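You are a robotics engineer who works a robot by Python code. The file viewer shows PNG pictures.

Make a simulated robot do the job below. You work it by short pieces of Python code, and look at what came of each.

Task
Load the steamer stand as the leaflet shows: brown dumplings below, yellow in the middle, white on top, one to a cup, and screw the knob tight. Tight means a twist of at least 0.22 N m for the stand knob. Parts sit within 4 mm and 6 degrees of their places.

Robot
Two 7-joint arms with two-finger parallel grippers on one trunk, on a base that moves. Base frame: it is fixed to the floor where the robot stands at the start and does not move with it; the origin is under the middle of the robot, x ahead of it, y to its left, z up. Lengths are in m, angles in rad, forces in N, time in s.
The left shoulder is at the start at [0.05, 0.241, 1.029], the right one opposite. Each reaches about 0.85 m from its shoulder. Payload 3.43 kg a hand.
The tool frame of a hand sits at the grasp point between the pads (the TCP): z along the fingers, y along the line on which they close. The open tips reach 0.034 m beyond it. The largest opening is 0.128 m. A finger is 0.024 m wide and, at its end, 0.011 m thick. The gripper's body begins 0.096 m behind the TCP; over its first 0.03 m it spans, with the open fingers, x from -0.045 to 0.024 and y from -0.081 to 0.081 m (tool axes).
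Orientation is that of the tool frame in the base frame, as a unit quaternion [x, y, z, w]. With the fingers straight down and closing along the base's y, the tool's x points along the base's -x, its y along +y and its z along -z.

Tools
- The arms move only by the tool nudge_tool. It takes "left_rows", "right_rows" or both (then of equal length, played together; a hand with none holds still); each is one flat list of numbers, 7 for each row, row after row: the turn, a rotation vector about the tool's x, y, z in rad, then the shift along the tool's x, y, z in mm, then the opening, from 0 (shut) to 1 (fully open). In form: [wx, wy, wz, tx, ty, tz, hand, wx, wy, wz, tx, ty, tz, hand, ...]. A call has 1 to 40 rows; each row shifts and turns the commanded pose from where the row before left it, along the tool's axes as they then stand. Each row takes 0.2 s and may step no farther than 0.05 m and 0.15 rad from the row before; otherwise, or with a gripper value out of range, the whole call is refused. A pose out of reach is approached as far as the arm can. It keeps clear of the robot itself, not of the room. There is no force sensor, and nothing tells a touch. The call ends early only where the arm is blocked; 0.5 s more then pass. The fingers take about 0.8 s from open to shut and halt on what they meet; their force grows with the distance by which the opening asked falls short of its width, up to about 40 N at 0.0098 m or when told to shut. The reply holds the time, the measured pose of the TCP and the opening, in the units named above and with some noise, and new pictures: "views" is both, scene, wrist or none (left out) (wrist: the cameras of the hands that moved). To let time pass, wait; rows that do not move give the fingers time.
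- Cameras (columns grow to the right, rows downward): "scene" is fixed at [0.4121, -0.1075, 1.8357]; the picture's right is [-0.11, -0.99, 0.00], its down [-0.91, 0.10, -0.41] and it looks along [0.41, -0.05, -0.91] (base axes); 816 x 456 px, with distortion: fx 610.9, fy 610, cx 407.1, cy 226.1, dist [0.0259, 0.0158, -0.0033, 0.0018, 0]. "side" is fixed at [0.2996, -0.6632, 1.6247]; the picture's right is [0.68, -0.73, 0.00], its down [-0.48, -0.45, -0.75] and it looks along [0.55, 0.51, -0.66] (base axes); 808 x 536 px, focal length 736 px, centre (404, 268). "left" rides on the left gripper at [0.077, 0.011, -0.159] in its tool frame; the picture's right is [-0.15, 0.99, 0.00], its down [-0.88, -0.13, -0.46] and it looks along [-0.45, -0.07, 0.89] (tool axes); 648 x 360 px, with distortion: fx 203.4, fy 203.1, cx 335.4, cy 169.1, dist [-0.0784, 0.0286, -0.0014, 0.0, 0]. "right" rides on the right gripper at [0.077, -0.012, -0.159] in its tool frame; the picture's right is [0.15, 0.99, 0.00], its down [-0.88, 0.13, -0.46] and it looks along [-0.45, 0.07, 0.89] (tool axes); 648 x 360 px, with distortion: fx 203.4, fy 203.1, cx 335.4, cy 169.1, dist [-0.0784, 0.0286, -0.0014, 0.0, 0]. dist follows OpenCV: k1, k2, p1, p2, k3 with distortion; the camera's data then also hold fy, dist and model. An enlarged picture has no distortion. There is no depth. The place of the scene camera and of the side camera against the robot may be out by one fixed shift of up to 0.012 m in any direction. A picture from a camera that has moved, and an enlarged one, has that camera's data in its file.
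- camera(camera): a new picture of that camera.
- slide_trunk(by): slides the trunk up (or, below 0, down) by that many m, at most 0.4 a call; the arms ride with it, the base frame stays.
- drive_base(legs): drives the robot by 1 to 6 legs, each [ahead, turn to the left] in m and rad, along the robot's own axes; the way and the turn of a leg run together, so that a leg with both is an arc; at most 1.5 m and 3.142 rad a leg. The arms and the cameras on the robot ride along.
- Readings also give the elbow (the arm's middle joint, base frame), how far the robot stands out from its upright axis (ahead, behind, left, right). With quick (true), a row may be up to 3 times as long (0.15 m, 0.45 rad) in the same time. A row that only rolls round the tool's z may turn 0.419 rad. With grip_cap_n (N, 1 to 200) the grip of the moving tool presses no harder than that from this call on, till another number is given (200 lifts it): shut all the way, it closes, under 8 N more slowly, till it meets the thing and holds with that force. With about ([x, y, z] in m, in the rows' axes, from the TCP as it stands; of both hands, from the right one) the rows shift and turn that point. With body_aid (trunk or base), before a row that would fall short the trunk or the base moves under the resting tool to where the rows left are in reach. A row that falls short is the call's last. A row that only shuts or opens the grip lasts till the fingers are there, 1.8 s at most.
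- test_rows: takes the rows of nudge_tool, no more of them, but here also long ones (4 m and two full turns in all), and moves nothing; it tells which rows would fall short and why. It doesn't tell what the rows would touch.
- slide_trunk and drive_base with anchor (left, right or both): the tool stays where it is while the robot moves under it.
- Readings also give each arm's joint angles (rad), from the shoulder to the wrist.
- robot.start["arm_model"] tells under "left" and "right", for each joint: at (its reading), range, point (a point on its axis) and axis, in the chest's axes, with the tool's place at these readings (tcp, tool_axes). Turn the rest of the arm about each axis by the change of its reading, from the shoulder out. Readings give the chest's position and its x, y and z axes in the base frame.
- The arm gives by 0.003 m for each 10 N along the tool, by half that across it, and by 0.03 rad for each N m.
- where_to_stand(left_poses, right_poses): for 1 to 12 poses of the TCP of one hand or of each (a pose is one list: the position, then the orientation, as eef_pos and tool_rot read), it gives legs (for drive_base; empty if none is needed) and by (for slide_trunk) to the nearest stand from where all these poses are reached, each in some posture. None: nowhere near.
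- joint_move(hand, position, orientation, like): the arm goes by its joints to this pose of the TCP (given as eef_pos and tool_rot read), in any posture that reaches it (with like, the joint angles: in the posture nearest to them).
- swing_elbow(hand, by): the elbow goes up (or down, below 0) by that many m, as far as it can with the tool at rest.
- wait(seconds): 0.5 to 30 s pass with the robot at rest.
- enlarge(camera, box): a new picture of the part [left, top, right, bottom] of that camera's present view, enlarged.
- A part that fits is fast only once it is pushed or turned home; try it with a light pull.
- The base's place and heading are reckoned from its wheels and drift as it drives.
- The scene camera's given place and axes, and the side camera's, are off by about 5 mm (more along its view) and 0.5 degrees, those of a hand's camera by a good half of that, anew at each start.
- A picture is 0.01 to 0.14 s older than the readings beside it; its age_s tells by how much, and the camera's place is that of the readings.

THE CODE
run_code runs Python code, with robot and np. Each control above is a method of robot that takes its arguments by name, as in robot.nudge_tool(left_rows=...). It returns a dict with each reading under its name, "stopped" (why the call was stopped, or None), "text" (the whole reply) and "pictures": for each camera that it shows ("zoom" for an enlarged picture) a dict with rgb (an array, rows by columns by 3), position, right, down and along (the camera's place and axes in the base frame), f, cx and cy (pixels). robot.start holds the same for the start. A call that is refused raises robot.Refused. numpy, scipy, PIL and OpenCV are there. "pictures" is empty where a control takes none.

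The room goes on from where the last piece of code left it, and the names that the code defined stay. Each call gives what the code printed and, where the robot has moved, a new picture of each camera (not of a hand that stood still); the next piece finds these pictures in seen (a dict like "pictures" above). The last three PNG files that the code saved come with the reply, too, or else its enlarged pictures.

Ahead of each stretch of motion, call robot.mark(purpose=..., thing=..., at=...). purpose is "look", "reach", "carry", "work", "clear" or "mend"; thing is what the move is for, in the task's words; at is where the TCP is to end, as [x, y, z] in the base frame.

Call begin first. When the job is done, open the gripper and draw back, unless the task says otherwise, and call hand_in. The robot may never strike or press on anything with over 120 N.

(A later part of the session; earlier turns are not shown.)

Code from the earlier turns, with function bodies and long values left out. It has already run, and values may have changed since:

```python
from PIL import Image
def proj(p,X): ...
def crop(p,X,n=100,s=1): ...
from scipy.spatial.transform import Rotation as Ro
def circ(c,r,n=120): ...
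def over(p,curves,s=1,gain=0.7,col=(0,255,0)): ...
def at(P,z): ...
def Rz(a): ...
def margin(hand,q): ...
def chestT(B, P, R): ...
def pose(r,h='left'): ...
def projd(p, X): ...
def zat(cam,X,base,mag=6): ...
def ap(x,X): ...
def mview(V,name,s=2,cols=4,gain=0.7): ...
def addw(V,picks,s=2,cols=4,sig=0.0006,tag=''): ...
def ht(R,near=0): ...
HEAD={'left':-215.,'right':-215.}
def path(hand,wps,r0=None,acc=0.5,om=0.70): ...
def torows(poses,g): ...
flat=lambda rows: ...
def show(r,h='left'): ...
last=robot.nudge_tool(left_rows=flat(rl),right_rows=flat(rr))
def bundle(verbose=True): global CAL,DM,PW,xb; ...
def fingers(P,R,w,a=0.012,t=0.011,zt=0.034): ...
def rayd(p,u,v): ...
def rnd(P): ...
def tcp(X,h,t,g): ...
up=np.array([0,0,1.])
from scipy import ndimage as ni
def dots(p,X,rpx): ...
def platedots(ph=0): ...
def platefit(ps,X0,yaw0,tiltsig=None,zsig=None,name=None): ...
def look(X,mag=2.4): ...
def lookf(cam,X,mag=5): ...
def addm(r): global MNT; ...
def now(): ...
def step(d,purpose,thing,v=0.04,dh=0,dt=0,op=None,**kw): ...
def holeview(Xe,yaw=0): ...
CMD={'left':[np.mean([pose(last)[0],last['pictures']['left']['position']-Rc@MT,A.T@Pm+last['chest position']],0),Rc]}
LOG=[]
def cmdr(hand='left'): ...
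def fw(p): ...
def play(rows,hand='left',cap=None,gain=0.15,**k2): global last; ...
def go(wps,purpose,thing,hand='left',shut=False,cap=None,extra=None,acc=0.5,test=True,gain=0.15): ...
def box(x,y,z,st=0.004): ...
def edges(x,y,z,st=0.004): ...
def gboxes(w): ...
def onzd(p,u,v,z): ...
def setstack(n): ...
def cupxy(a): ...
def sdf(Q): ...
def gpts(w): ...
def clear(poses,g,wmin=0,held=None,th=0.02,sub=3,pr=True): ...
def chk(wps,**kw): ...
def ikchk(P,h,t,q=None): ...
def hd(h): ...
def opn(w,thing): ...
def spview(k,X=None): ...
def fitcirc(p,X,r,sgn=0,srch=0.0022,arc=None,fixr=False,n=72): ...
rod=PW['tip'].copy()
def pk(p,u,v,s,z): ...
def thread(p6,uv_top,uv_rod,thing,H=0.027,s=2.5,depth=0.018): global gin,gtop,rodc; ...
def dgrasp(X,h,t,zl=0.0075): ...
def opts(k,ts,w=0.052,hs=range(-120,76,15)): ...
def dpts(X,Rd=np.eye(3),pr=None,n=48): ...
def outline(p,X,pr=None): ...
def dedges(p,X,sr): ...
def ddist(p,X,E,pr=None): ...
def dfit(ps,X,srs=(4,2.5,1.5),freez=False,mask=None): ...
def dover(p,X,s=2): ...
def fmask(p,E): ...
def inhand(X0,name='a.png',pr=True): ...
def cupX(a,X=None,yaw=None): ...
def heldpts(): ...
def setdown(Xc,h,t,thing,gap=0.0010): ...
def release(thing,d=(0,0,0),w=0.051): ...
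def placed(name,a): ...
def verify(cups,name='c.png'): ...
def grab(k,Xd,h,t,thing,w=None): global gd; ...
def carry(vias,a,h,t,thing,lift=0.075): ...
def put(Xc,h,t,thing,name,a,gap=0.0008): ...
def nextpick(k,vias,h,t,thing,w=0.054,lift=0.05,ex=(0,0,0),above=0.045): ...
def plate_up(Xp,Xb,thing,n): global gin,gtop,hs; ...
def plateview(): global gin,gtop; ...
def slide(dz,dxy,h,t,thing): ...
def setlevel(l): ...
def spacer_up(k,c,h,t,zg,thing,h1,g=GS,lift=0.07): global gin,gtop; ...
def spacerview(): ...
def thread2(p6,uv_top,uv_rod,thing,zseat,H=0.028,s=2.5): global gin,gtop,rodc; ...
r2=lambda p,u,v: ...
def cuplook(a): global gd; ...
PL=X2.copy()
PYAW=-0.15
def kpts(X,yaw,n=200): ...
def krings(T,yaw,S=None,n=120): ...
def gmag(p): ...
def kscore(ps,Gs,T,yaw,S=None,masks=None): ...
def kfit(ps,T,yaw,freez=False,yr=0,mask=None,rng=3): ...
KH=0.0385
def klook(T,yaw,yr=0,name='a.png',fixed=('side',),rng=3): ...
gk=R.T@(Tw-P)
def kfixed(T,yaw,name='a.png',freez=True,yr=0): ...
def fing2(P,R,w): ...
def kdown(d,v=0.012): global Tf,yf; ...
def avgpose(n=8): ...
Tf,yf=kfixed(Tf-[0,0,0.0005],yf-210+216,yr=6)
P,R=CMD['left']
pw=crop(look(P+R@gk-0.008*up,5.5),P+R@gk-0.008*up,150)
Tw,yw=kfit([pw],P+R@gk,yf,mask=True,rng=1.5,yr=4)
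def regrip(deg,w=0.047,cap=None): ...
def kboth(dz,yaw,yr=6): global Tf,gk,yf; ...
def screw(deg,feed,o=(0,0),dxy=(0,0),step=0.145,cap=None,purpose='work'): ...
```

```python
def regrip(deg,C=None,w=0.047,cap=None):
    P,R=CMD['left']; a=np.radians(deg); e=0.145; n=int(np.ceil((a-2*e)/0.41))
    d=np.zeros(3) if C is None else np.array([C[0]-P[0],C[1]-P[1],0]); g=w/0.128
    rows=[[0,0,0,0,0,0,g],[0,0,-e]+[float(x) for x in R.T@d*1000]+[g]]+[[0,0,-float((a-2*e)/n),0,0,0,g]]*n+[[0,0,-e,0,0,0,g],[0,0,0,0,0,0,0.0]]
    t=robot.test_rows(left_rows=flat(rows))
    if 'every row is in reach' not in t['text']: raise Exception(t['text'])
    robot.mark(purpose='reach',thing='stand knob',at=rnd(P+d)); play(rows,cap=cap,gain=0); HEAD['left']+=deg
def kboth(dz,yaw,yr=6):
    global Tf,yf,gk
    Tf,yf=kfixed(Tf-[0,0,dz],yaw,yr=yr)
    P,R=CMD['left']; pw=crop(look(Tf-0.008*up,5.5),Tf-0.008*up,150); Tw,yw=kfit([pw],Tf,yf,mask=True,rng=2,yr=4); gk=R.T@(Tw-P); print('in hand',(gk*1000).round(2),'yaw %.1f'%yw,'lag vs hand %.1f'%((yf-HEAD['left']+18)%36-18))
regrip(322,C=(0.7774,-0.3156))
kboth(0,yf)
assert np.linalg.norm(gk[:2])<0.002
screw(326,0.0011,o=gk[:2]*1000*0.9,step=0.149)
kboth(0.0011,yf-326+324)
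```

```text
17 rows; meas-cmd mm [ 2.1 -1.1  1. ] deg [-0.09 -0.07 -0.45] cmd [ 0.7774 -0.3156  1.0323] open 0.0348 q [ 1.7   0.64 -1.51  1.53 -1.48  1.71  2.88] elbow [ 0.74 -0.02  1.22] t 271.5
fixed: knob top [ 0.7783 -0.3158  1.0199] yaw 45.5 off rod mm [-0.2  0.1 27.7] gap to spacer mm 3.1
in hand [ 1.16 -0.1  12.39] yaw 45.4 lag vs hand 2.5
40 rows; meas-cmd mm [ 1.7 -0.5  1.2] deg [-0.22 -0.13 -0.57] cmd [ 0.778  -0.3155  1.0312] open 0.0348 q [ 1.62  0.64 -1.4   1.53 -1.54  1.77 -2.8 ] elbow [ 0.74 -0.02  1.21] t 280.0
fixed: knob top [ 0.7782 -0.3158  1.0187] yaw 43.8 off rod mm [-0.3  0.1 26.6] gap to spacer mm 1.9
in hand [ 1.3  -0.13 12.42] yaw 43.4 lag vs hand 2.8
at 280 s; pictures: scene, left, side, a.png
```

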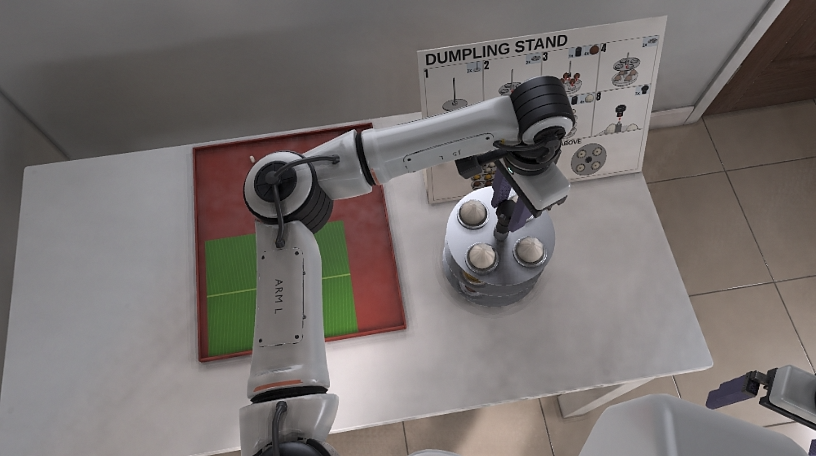

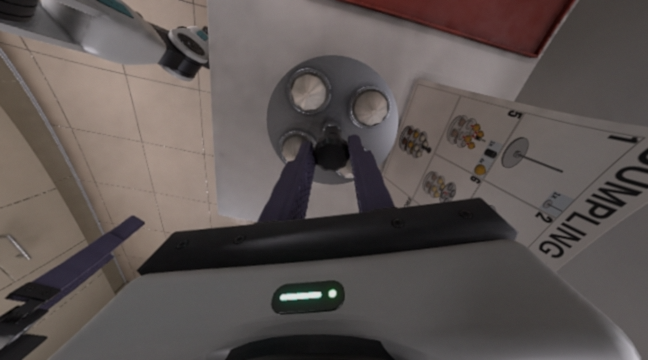

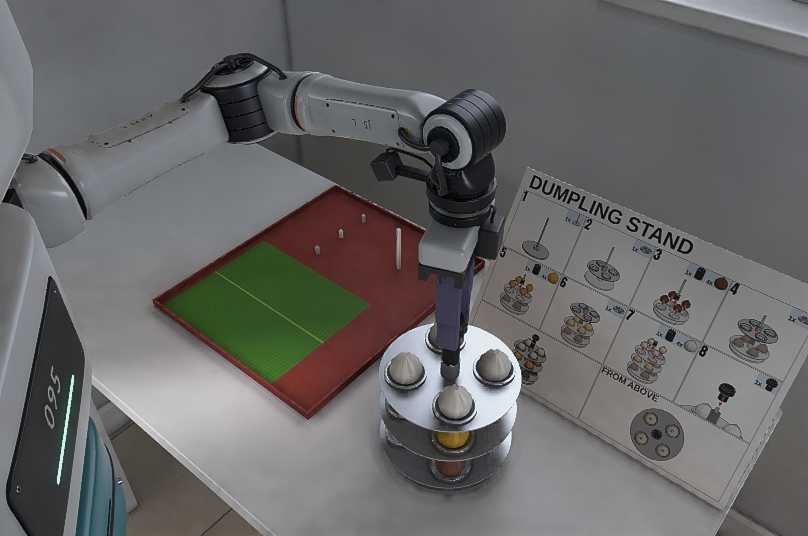

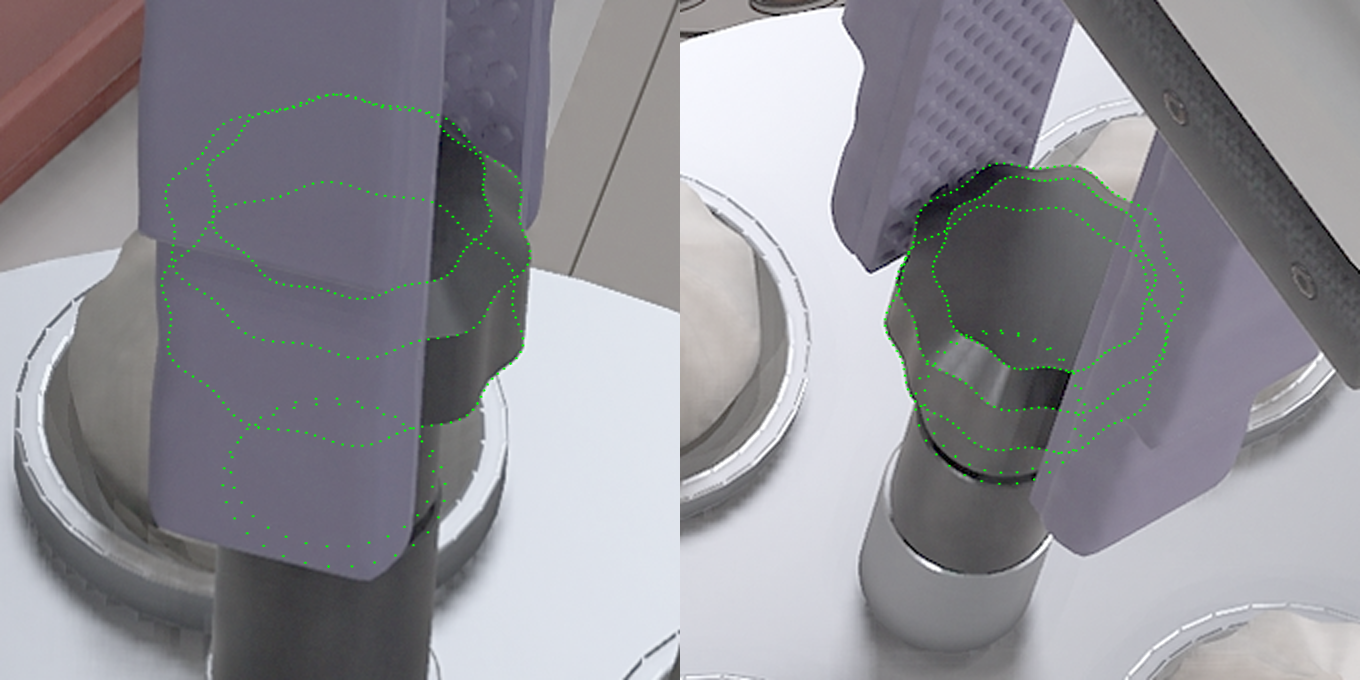

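```python
regrip(326,C=(0.7776,-0.3149))
kboth(0,yf)
X=at(rod,0.979)
p=lookf('side',X,6); c=crop(p,X,60); Image.fromarray(c['rgb']).resize((960,960),Image.BICUBIC).save('b.png')
print(c['rgb'].shape,c['f']/np.linalg.norm(X-c['position'])/1000,'px/mm')
```

```text
18 rows; meas-cmd mm [ 1.7 -1.6  2. ] deg [ 0.09  0.07 -0.45] cmd [ 0.7776 -0.3149  1.0312] open 0.0353 q [ 1.7   0.64 -1.51  1.52 -1.47  1.71  2.88] elbow [ 0.74 -0.02  1.23] t 285.9
fixed: knob top [ 0.7783 -0.3157  1.0188] yaw 43.9 off rod mm [-0.2  0.1 26.6] gap to spacer mm 2.0
in hand [ 1.22 -0.17 12.41] yaw 43.5 lag vs hand 0.9
(120, 120, 3) 5.02001137520182 px/mm
at 286 s; pictures: scene, left, side, a.png, b.png
```

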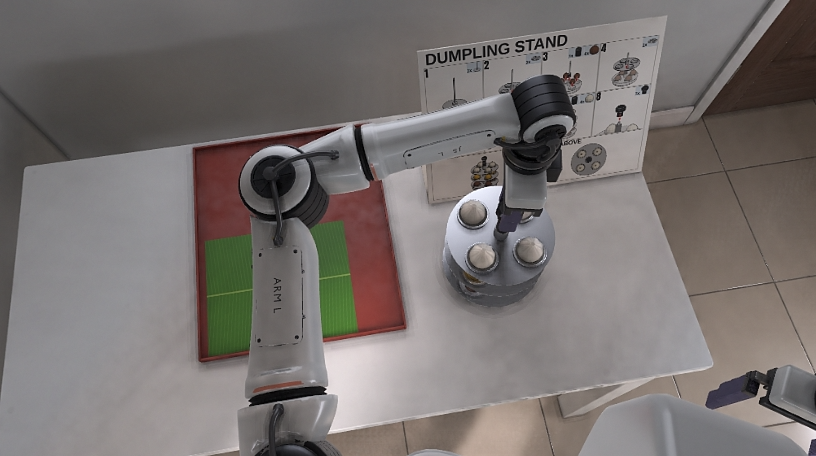

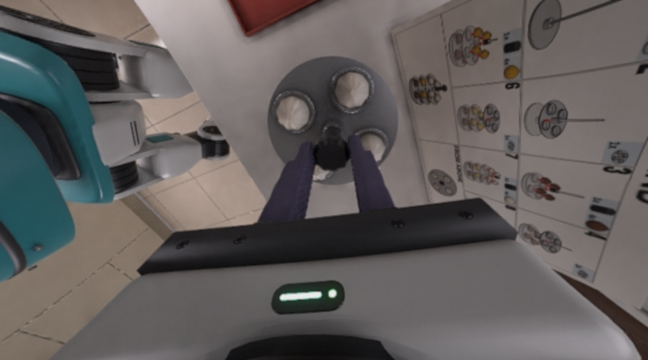

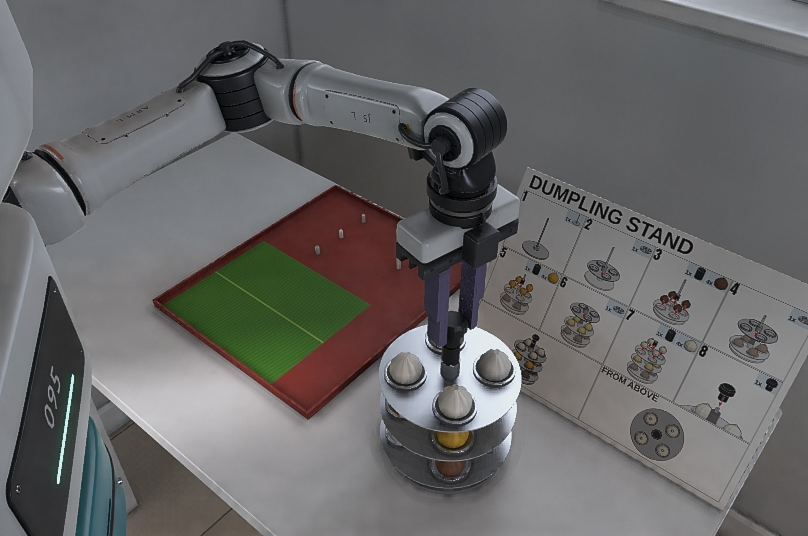

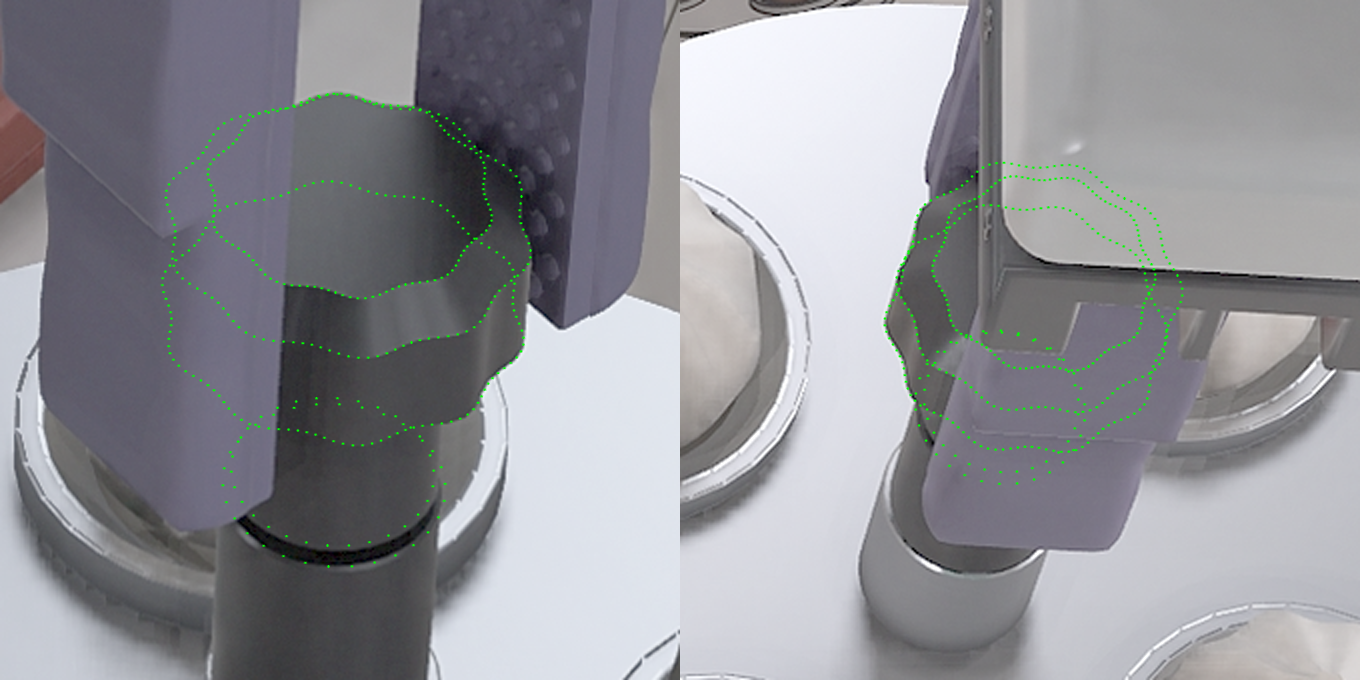

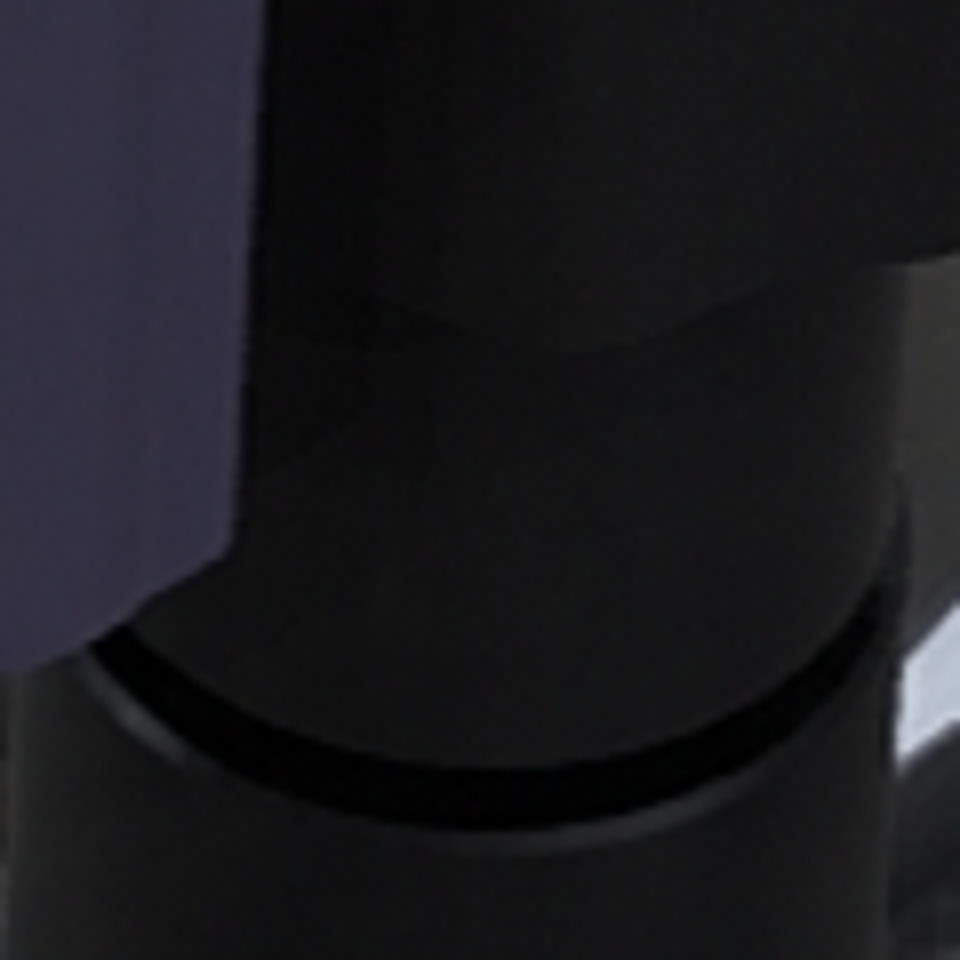

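```python
def gapview(name='b.png'):
    X=at(rod,0.979); p=lookf('side',X,6); c=crop(p,X,60)
    g=np.array(Image.fromarray(c['rgb']).resize((960,960),Image.BICUBIC)).astype(float)
    prof=g[:,450:530].mean((1,2)); i0=700+np.argmin(prof[700:900]); th=(prof[i0]+np.median(prof[600:700]))/2
    a=i0
    while prof[a]<th and a>600: a-=1
    b=i0
    while prof[b]<th and b<955: b+=1
    print('dark band px',b-a,'min %.1f bg %.1f'%(prof[i0],np.median(prof[600:700])),'-> mm %.2f'%((b-a)/8/5.02/0.68))
    Image.fromarray((255*(g/255)**0.5).astype(np.uint8)).resize((640,640)).save(name)
gapview()
screw(328,0.0011,o=gk[:2]*1000*0.9,step=0.149)
kboth(0.0011,yf-328+324)
lag=(yf-HEAD['left']+18)%36-18
if 0.0006<Tf[2]-KH-0.9783<0.0013 and abs(lag)<4:
    regrip(324+round(lag),C=(0.7776,-0.3146)); kboth(0,yf); gapview()
print(HEAD)
```

```text
dark band px 64 min 0.5 bg 19.1 -> mm 2.34
40 rows; meas-cmd mm [ 0.4 -0.5  2.4] deg [-0.03  0.16 -0.38] cmd [ 0.7782 -0.3148  1.0301] open 0.0353 q [ 1.64  0.64 -1.42  1.53 -1.52  1.77 -2.84] elbow [ 0.74 -0.03  1.21] t 294.4
fixed: knob top [ 0.7779 -0.3155  1.0176] yaw 41.0 off rod mm [-0.6  0.3 25.4] gap to spacer mm 0.8
in hand [ 1.53 -0.19 12.49] yaw 40.7 lag vs hand 2.0
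18 rows; meas-cmd mm [ 0.7 -0.4  2.6] deg [-0.02 -0.16 -0.24] cmd [ 0.7776 -0.3146  1.0301] open 0.035 q [ 1.71  0.64 -1.52  1.53 -1.47  1.71  2.85] elbow [ 0.74 -0.02  1.23] t 300.1
fixed: knob top [ 0.7779 -0.3155  1.0176] yaw 41.2 off rod mm [-0.6  0.4 25.4] gap to spacer mm 0.8
in hand [ 1.26  0.08 12.45] yaw 40.1 lag vs hand 0.2
dark band px 30 min 0.0 bg 19.4 -> mm 1.10
{'left': 77, 'right': -215.0}
at 300 s; pictures: scene, side, a.png, b.png
```

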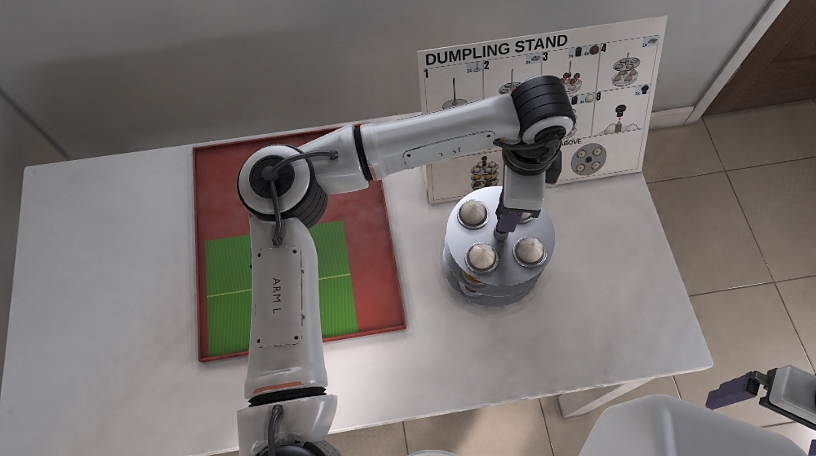

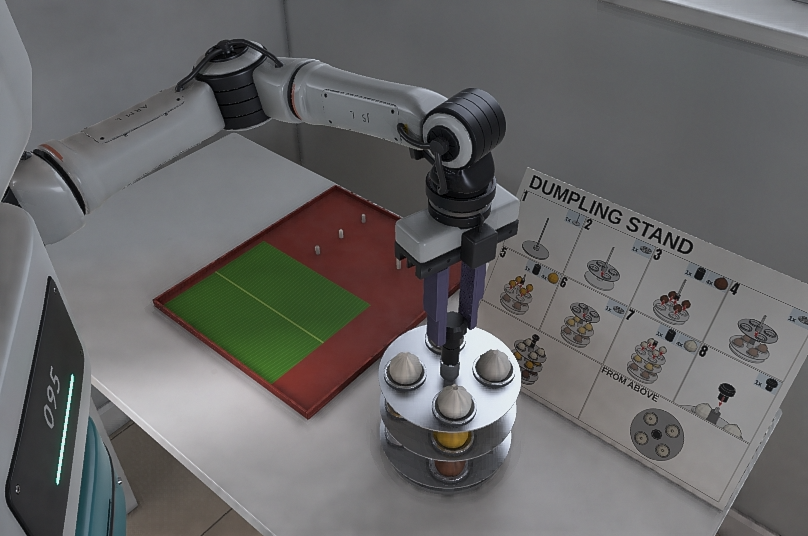

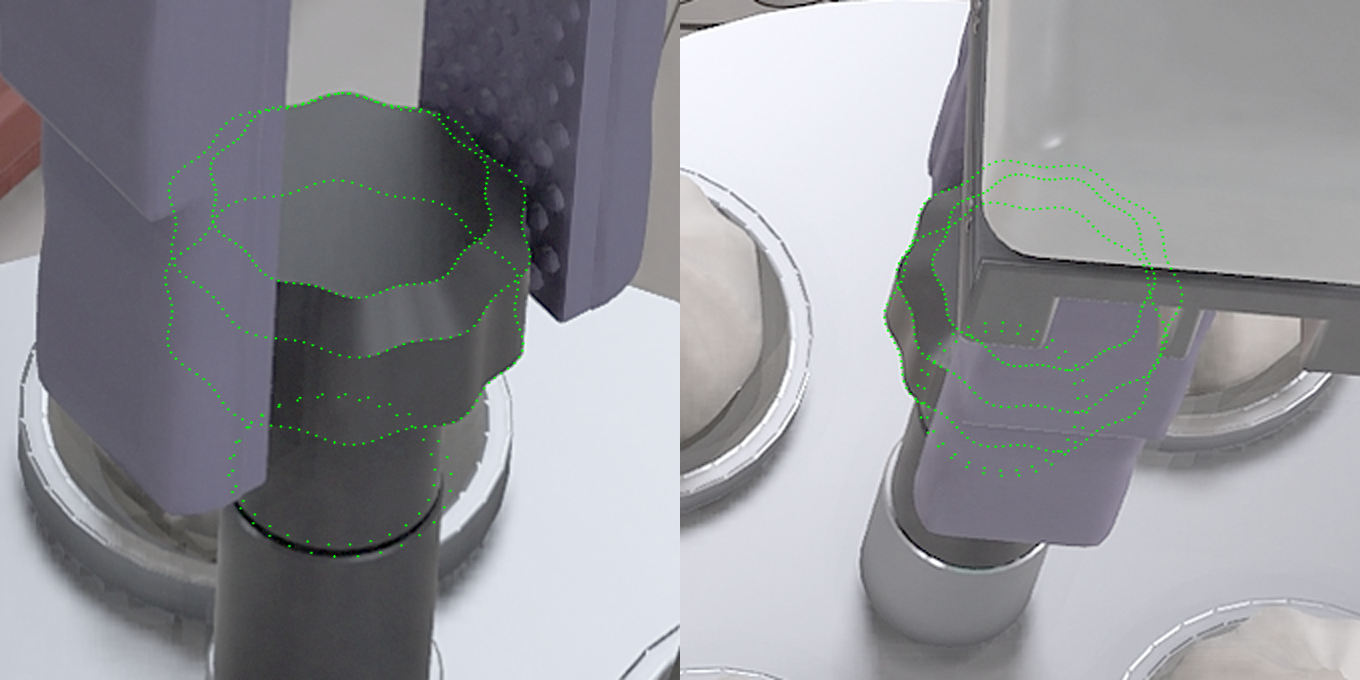

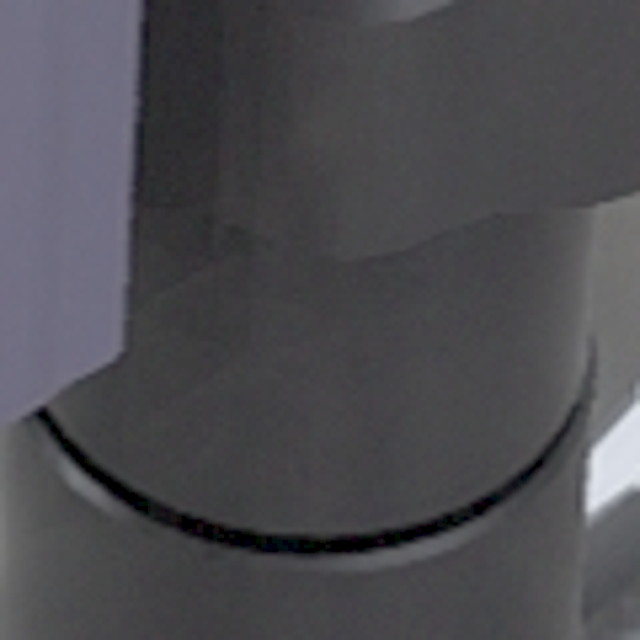

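```python
def pyaw(y0=None):
    ps=[lookf(c,PL,3.2) for c in ('scene','side')]
    X,Rp=platefit(ps,PL,PYAW if y0 is None else y0); return X,np.degrees(np.arctan2(Rp[1,0],Rp[0,0]))
print(pyaw())
screw(144,0.0002,o=gk[:2]*1000*0.9,step=0.149)
kboth(0.0005,yf-144+144); gapview(); print(pyaw(),HEAD)
```

```text
plate: dots [0, 0] rms 0.00 bottom [ 0.7787 -0.3159  0.9203] tilt deg [0. 0.] yaw -0.15
(array([ 0.7787, -0.3159,  0.9203]), np.float64(-0.15000000000000002))
18 rows; meas-cmd mm [ 1.1 -2.5  2.3] deg [-0.25  0.03 -0.73] cmd [ 0.7775 -0.3124  1.0299] open 0.0347 q [ 1.66  0.65 -1.45  1.54 -1.5   1.74  0.34] elbow [ 0.75 -0.02  1.22] t 304.3
fixed: knob top [ 0.7779 -0.3155  1.0171] yaw 43.8 off rod mm [-0.6  0.4 24.9] gap to spacer mm 0.3
in hand [ 2.12 -0.06 12.77] yaw 43.7 lag vs hand 2.8
dark band px 112 min 16.5 bg 49.3 -> mm 4.10
plate: dots [0, 1] rms 0.07 bottom [ 0.778  -0.3189  0.9199] tilt deg [ 0.04 -0.02] yaw 6.69
(array([ 0.778 , -0.3189,  0.9199]), np.float64(6.689426554576075)) {'left': -67, 'right': -215.0}
at 304 s; pictures: scene, left, side, a.png, b.png
```

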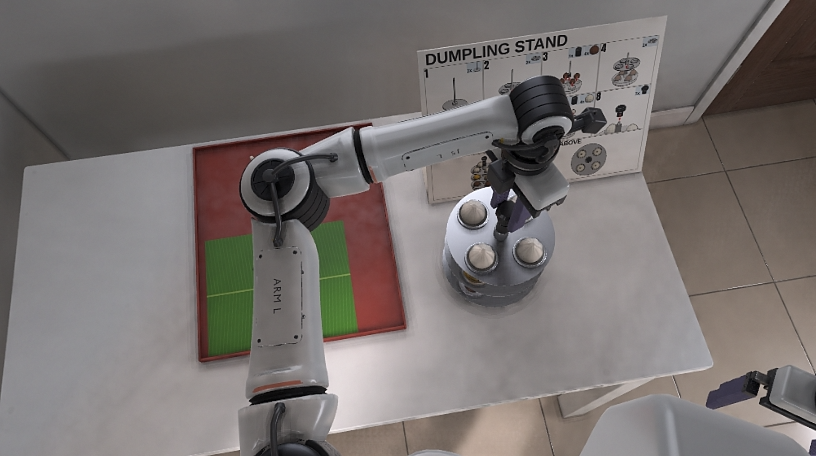

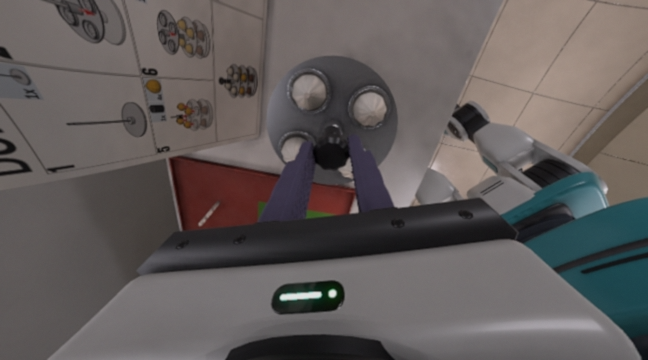

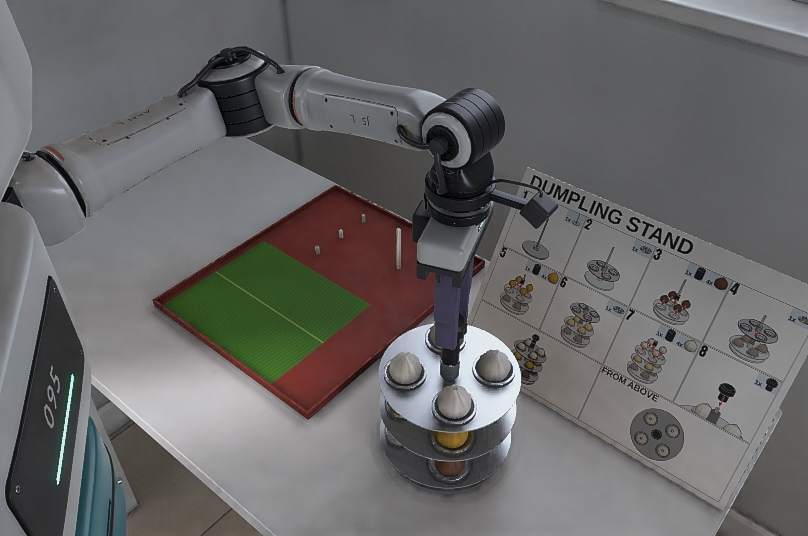

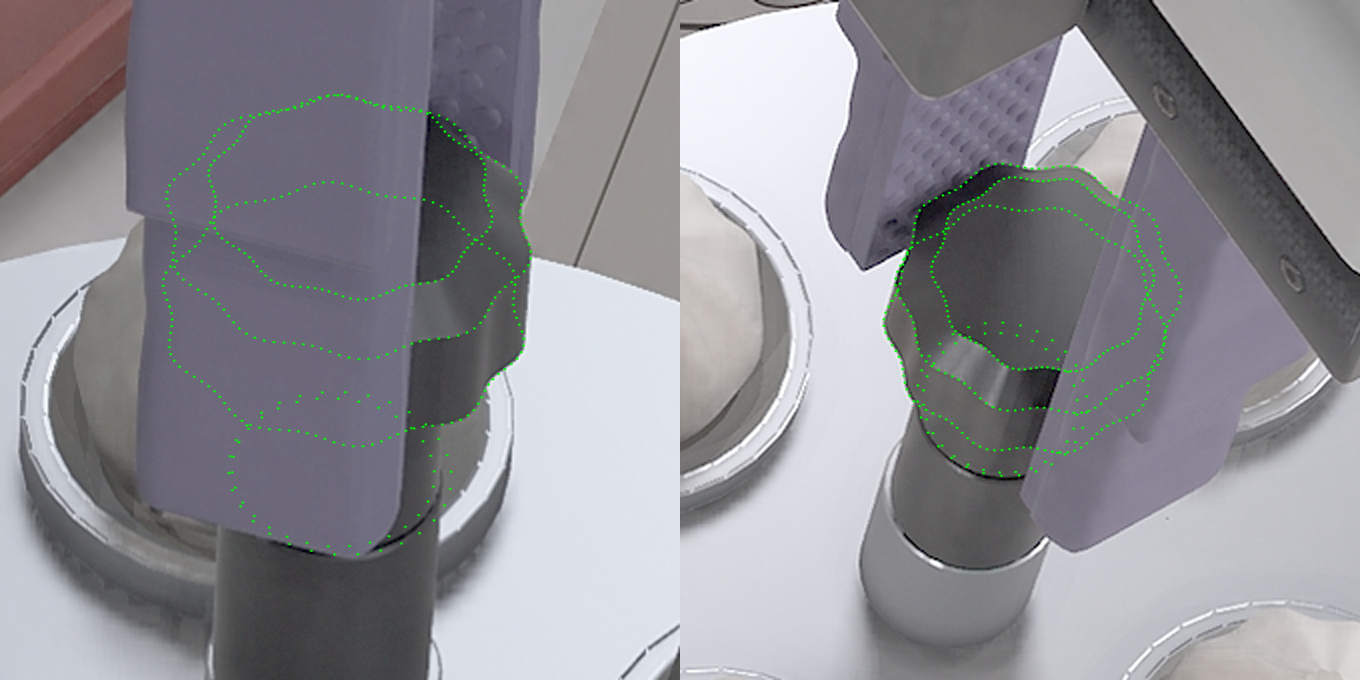

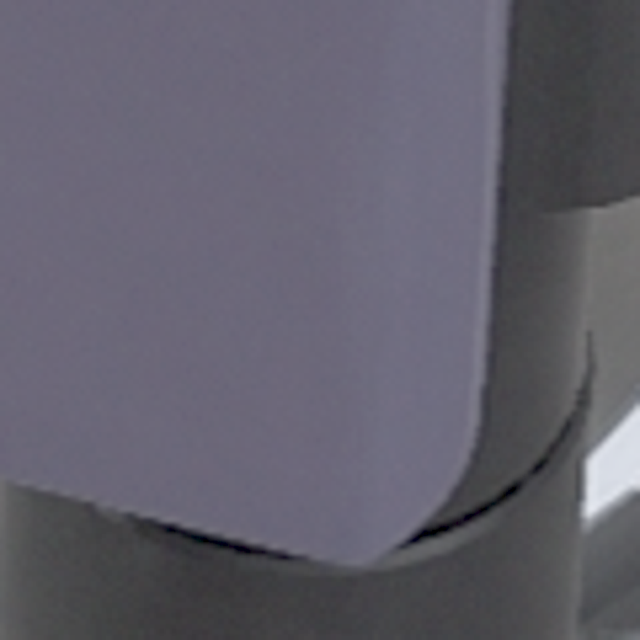

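```python
verify([315,135,225])
```

```text
cup 315 off mm [-2.3 -0.7  0. ] q 0.76
cup 135 off mm [-0.1  0.6 -0. ] q 0.93
cup 225 off mm [-0.4  1.  -0. ] q 0.87
at 304 s; pictures: c.png
```

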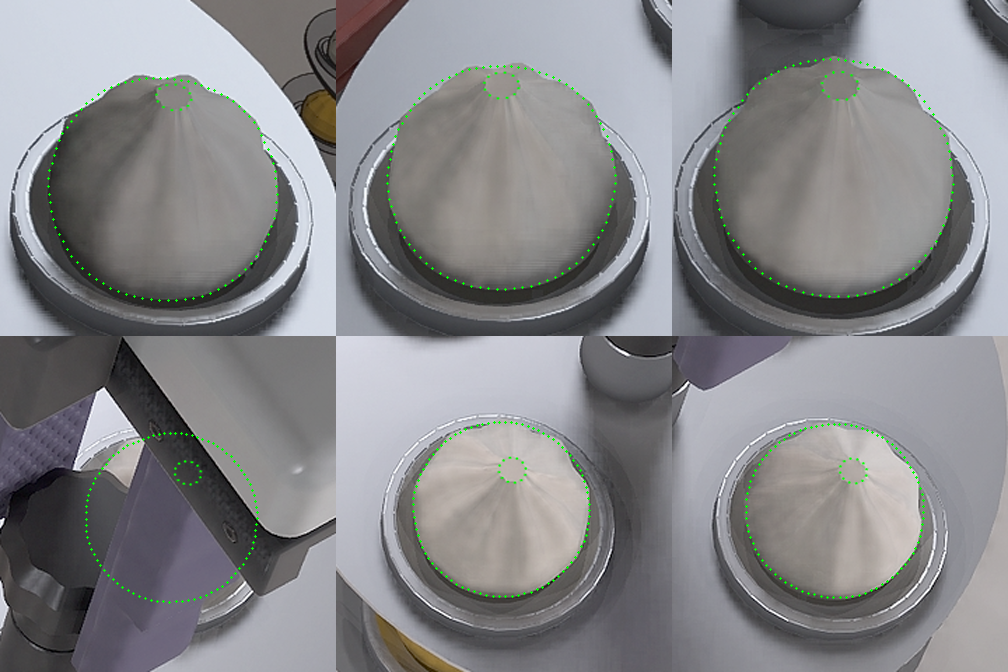

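```python
PZ=[0.804,0.8621,0.9203]; YW=[0,0,0]
def yaws(name='c.png',show=True):
    global YW
    ims=[];out=[]
    ax=np.array([Tf[0],Tf[1],0])
    for k,z in enumerate(PZ):
        X=ax+0.055*hd(225+YW[k])+[0,0,z+0.008]
        p=crop(lookf('side',X,5),X,140); best=None
        for da in np.arange(-12,12.1,1.5):
            c,r,q=fitcirc(p,ax+0.055*hd(225+YW[k]+da)+[0,0,z+0.008],0.0212,srch=0.0011,arc=np.linspace(130,300,40),fixr=True) if False else (None,None,None)
        G=gmag(p)
        def sc_(y,r,dz):
            C=ax+0.055*hd(225+y)+[0,0,z+0.008+dz]; a=np.radians(np.linspace(116,316,80)); uv=proj(p,C+r*np.c_[np.cos(a),np.sin(a),0*a])
            return np.sqrt(ni.map_coordinates(G,[uv[:,1],uv[:,0]],order=1,mode='nearest')).mean()
        if RIM is None: cand=[(sc_(y,r,dz),y,r,dz) for y in np.arange(-4,4.1,0.25) for r in np.arange(0.022,0.028,0.0002) for dz in np.arange(-0.004,0.0041,0.0004)]
        else: cand=[(sc_(y,RIM[0],RIM[1]+dz),y,RIM[0],RIM[1]+dz) for y in YW[k]+np.arange(-25,8.1,0.1) for dz in (-0.0006,-0.0003,0,0.0003,0.0006)]
        s,y,r,dz=max(cand); out.append((round(y,2),round(r,4),round(dz,4),round(s,2)))
        ims.append(over(p,[circ(ax+0.055*hd(225+y)+[0,0,z+0.008+dz],r,60)],1.5,0.6))
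    print('plate yaws',out); Image.fromarray(np.hstack(ims)).save(name); return out
RIM=None; o_=yaws()
```

```text
plate yaws [(np.float64(-1.0), np.float64(0.0264), np.float64(0.002), np.float64(0.72)), (np.float64(0.0), np.float64(0.0264), np.float64(0.002), np.float64(0.72)), (np.float64(-0.25), np.float64(0.0236), np.float64(0.002), np.float64(0.82))]
at 304 s; pictures: c.png
```

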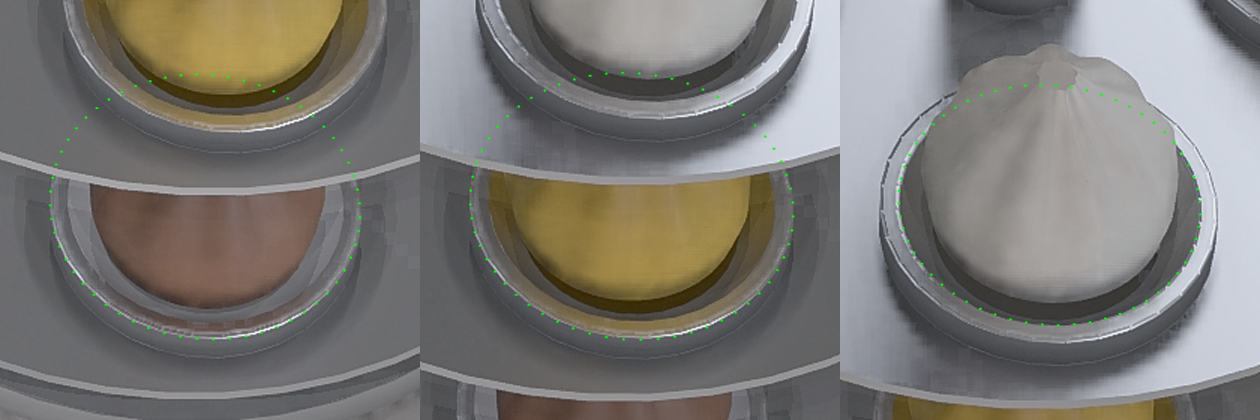

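```python
RIM=(0.0264,0.002)
HIST=[]
def tight(deg,cap=None,step=0.12,feed=0.0):
    global YW
    screw(deg,feed,o=gk[:2]*1000*0.6,step=step,cap=cap)
    y0=yf; kboth(0.0,yf-deg*0.75,yr=9); o=yaws(); YW=[x[0] for x in o]
    HIST.append((HEAD['left'],round(yf,1),round((Tf[2]-KH-0.9783)*1000,2),list(YW),last['left_opening'],np.degrees(LOG[-1][2][2]).round(2)))
    print('knob turned %.1f of %d'%(y0-yf,deg)); 
o=yaws(); YW=[x[0] for x in o]
tight(24)
```

```text
plate yaws [(np.float64(-1.0), 0.0264, 0.002, np.float64(0.72)), (np.float64(-0.1), 0.0264, 0.0023, np.float64(0.73)), (np.float64(-0.5), 0.0264, 0.0014, np.float64(0.77))]
5 rows; meas-cmd mm [ 0.7 -1.1  3.1] deg [ 0.   -0.   -0.13] cmd [ 0.7781 -0.3123  1.0299] open 0.0339 q [ 1.65  0.65 -1.44  1.54 -1.51  1.75 -0.07] elbow [ 0.75 -0.02  1.21] t 305.8
fixed: knob top [ 0.7778 -0.3155  1.0171] yaw 26.9 off rod mm [-0.6  0.4 24.9] gap to spacer mm 0.3
in hand [ 3.72 -0.15 12.77] yaw 26.5 lag vs hand 9.9
plate yaws [(np.float64(-0.9), 0.0264, 0.002, np.float64(0.72)), (np.float64(-0.1), 0.0264, 0.0023, np.float64(0.73)), (np.float64(-0.5), 0.0264, 0.0014, np.float64(0.77))]
knob turned 16.8 of 24
at 306 s; pictures: scene, left, side, a.png, c.png
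```

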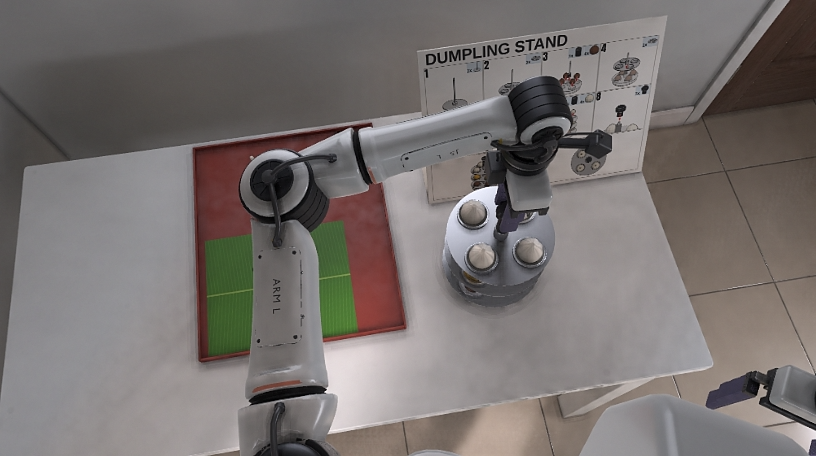

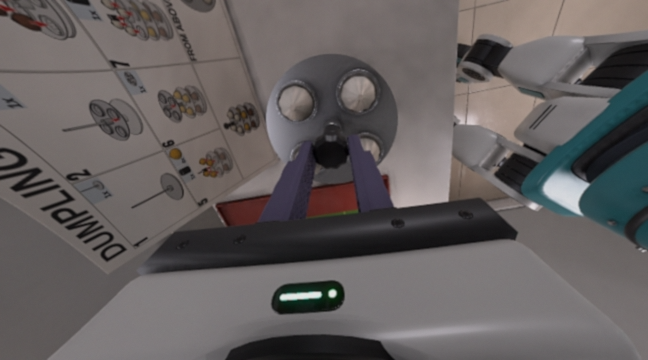

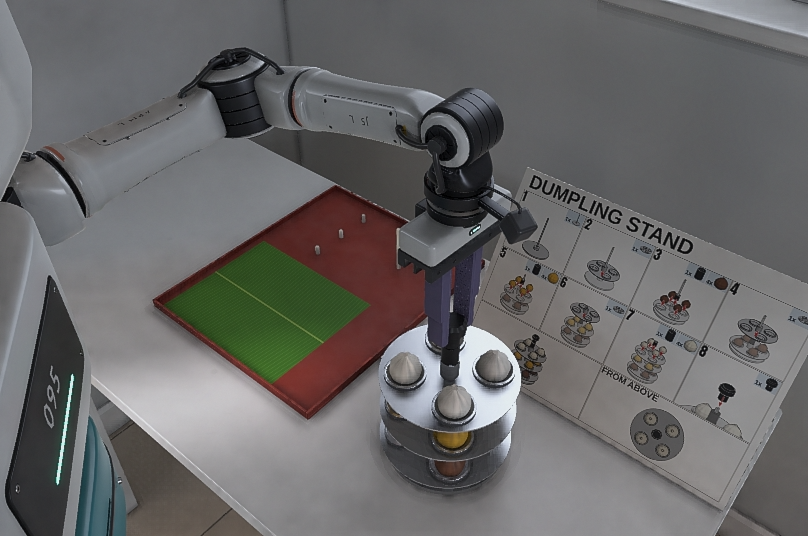

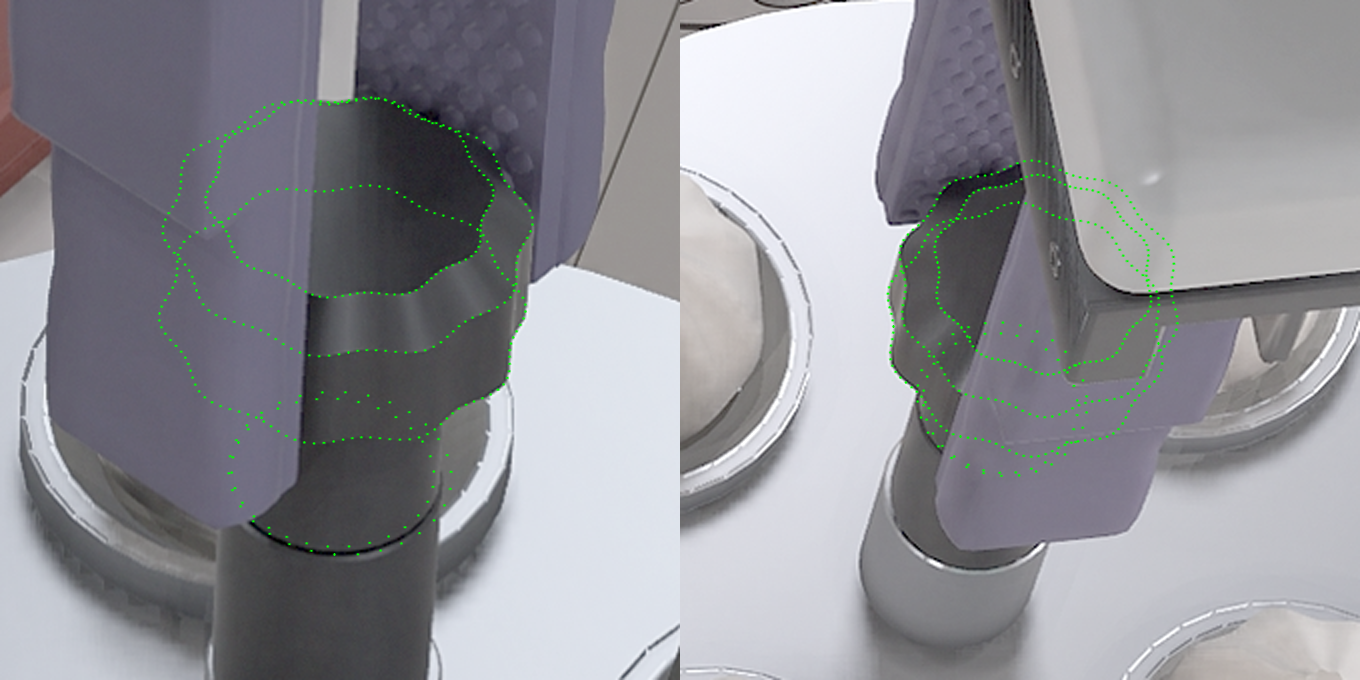

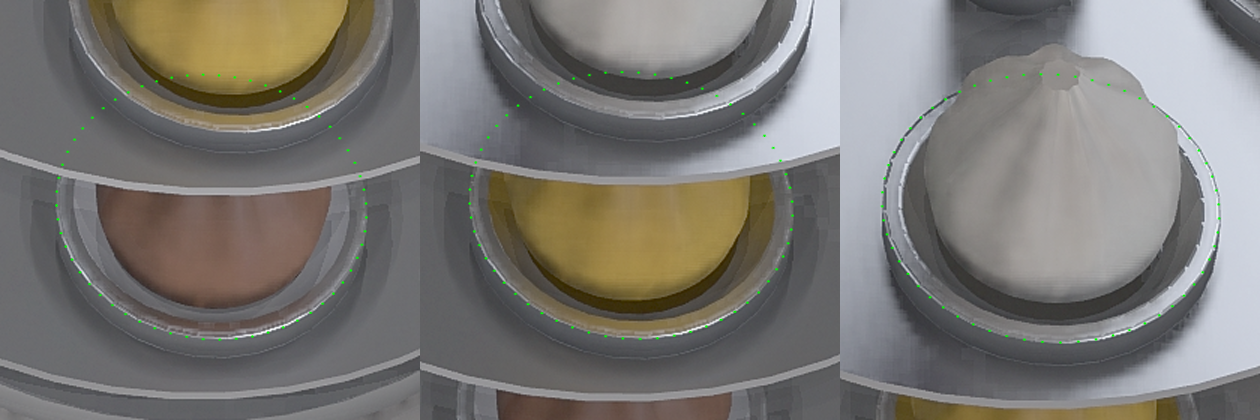

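```python
def twist(deg,cap,step=0.07):
    global YW
    P,R=CMD['left']; a=np.radians(deg); o=np.r_[gk[:2]*1000*0.9,0]; n=int(np.ceil(a/step))
    D=Ro.from_rotvec([0,0,a/n]).as_matrix(); s=o-D@o
    rows=[[0,0,0,0,0,0,0.0]]*2+[[0,0,float(a/n)]+[float(x) for x in s]+[0.0]]*n
    robot.mark(purpose='work',thing='stand knob',at=rnd(P)); play(rows,cap=cap,gain=0); HEAD['left']-=deg
    y0=yf; kboth(0.0,yf-deg*0.5,yr=9); o=yaws(); YW=[x[0] for x in o]
    print('knob turned %.1f of %d'%(y0-yf,deg))
twist(16,28); gapview()
```

```text
6 rows; meas-cmd mm [ 0.4 -0.4  2.6] deg [ 0.   -0.    0.49] cmd [ 0.779  -0.3124  1.0299] open 0.0338 q [ 1.64  0.65 -1.43  1.54 -1.52  1.75 -0.34] elbow [ 0.74 -0.02  1.21] t 307.3
fixed: knob top [ 0.778  -0.3154  1.017 ] yaw 11.6 off rod mm [-0.5  0.5 24.8] gap to spacer mm 0.2
in hand [ 3.67 -0.13 12.9 ] yaw 11.0 lag vs hand 10.6
plate yaws [(np.float64(-0.9), 0.0264, 0.0017, np.float64(0.72)), (np.float64(-0.1), 0.0264, 0.002, np.float64(0.73)), (np.float64(-0.6), 0.0264, 0.0014, np.float64(0.74))]
knob turned 15.3 of 16
dark band px 22 min 0.3 bg 19.1 -> mm 0.81
at 307 s; pictures: scene, left, side, a.png, c.png, b.png
```

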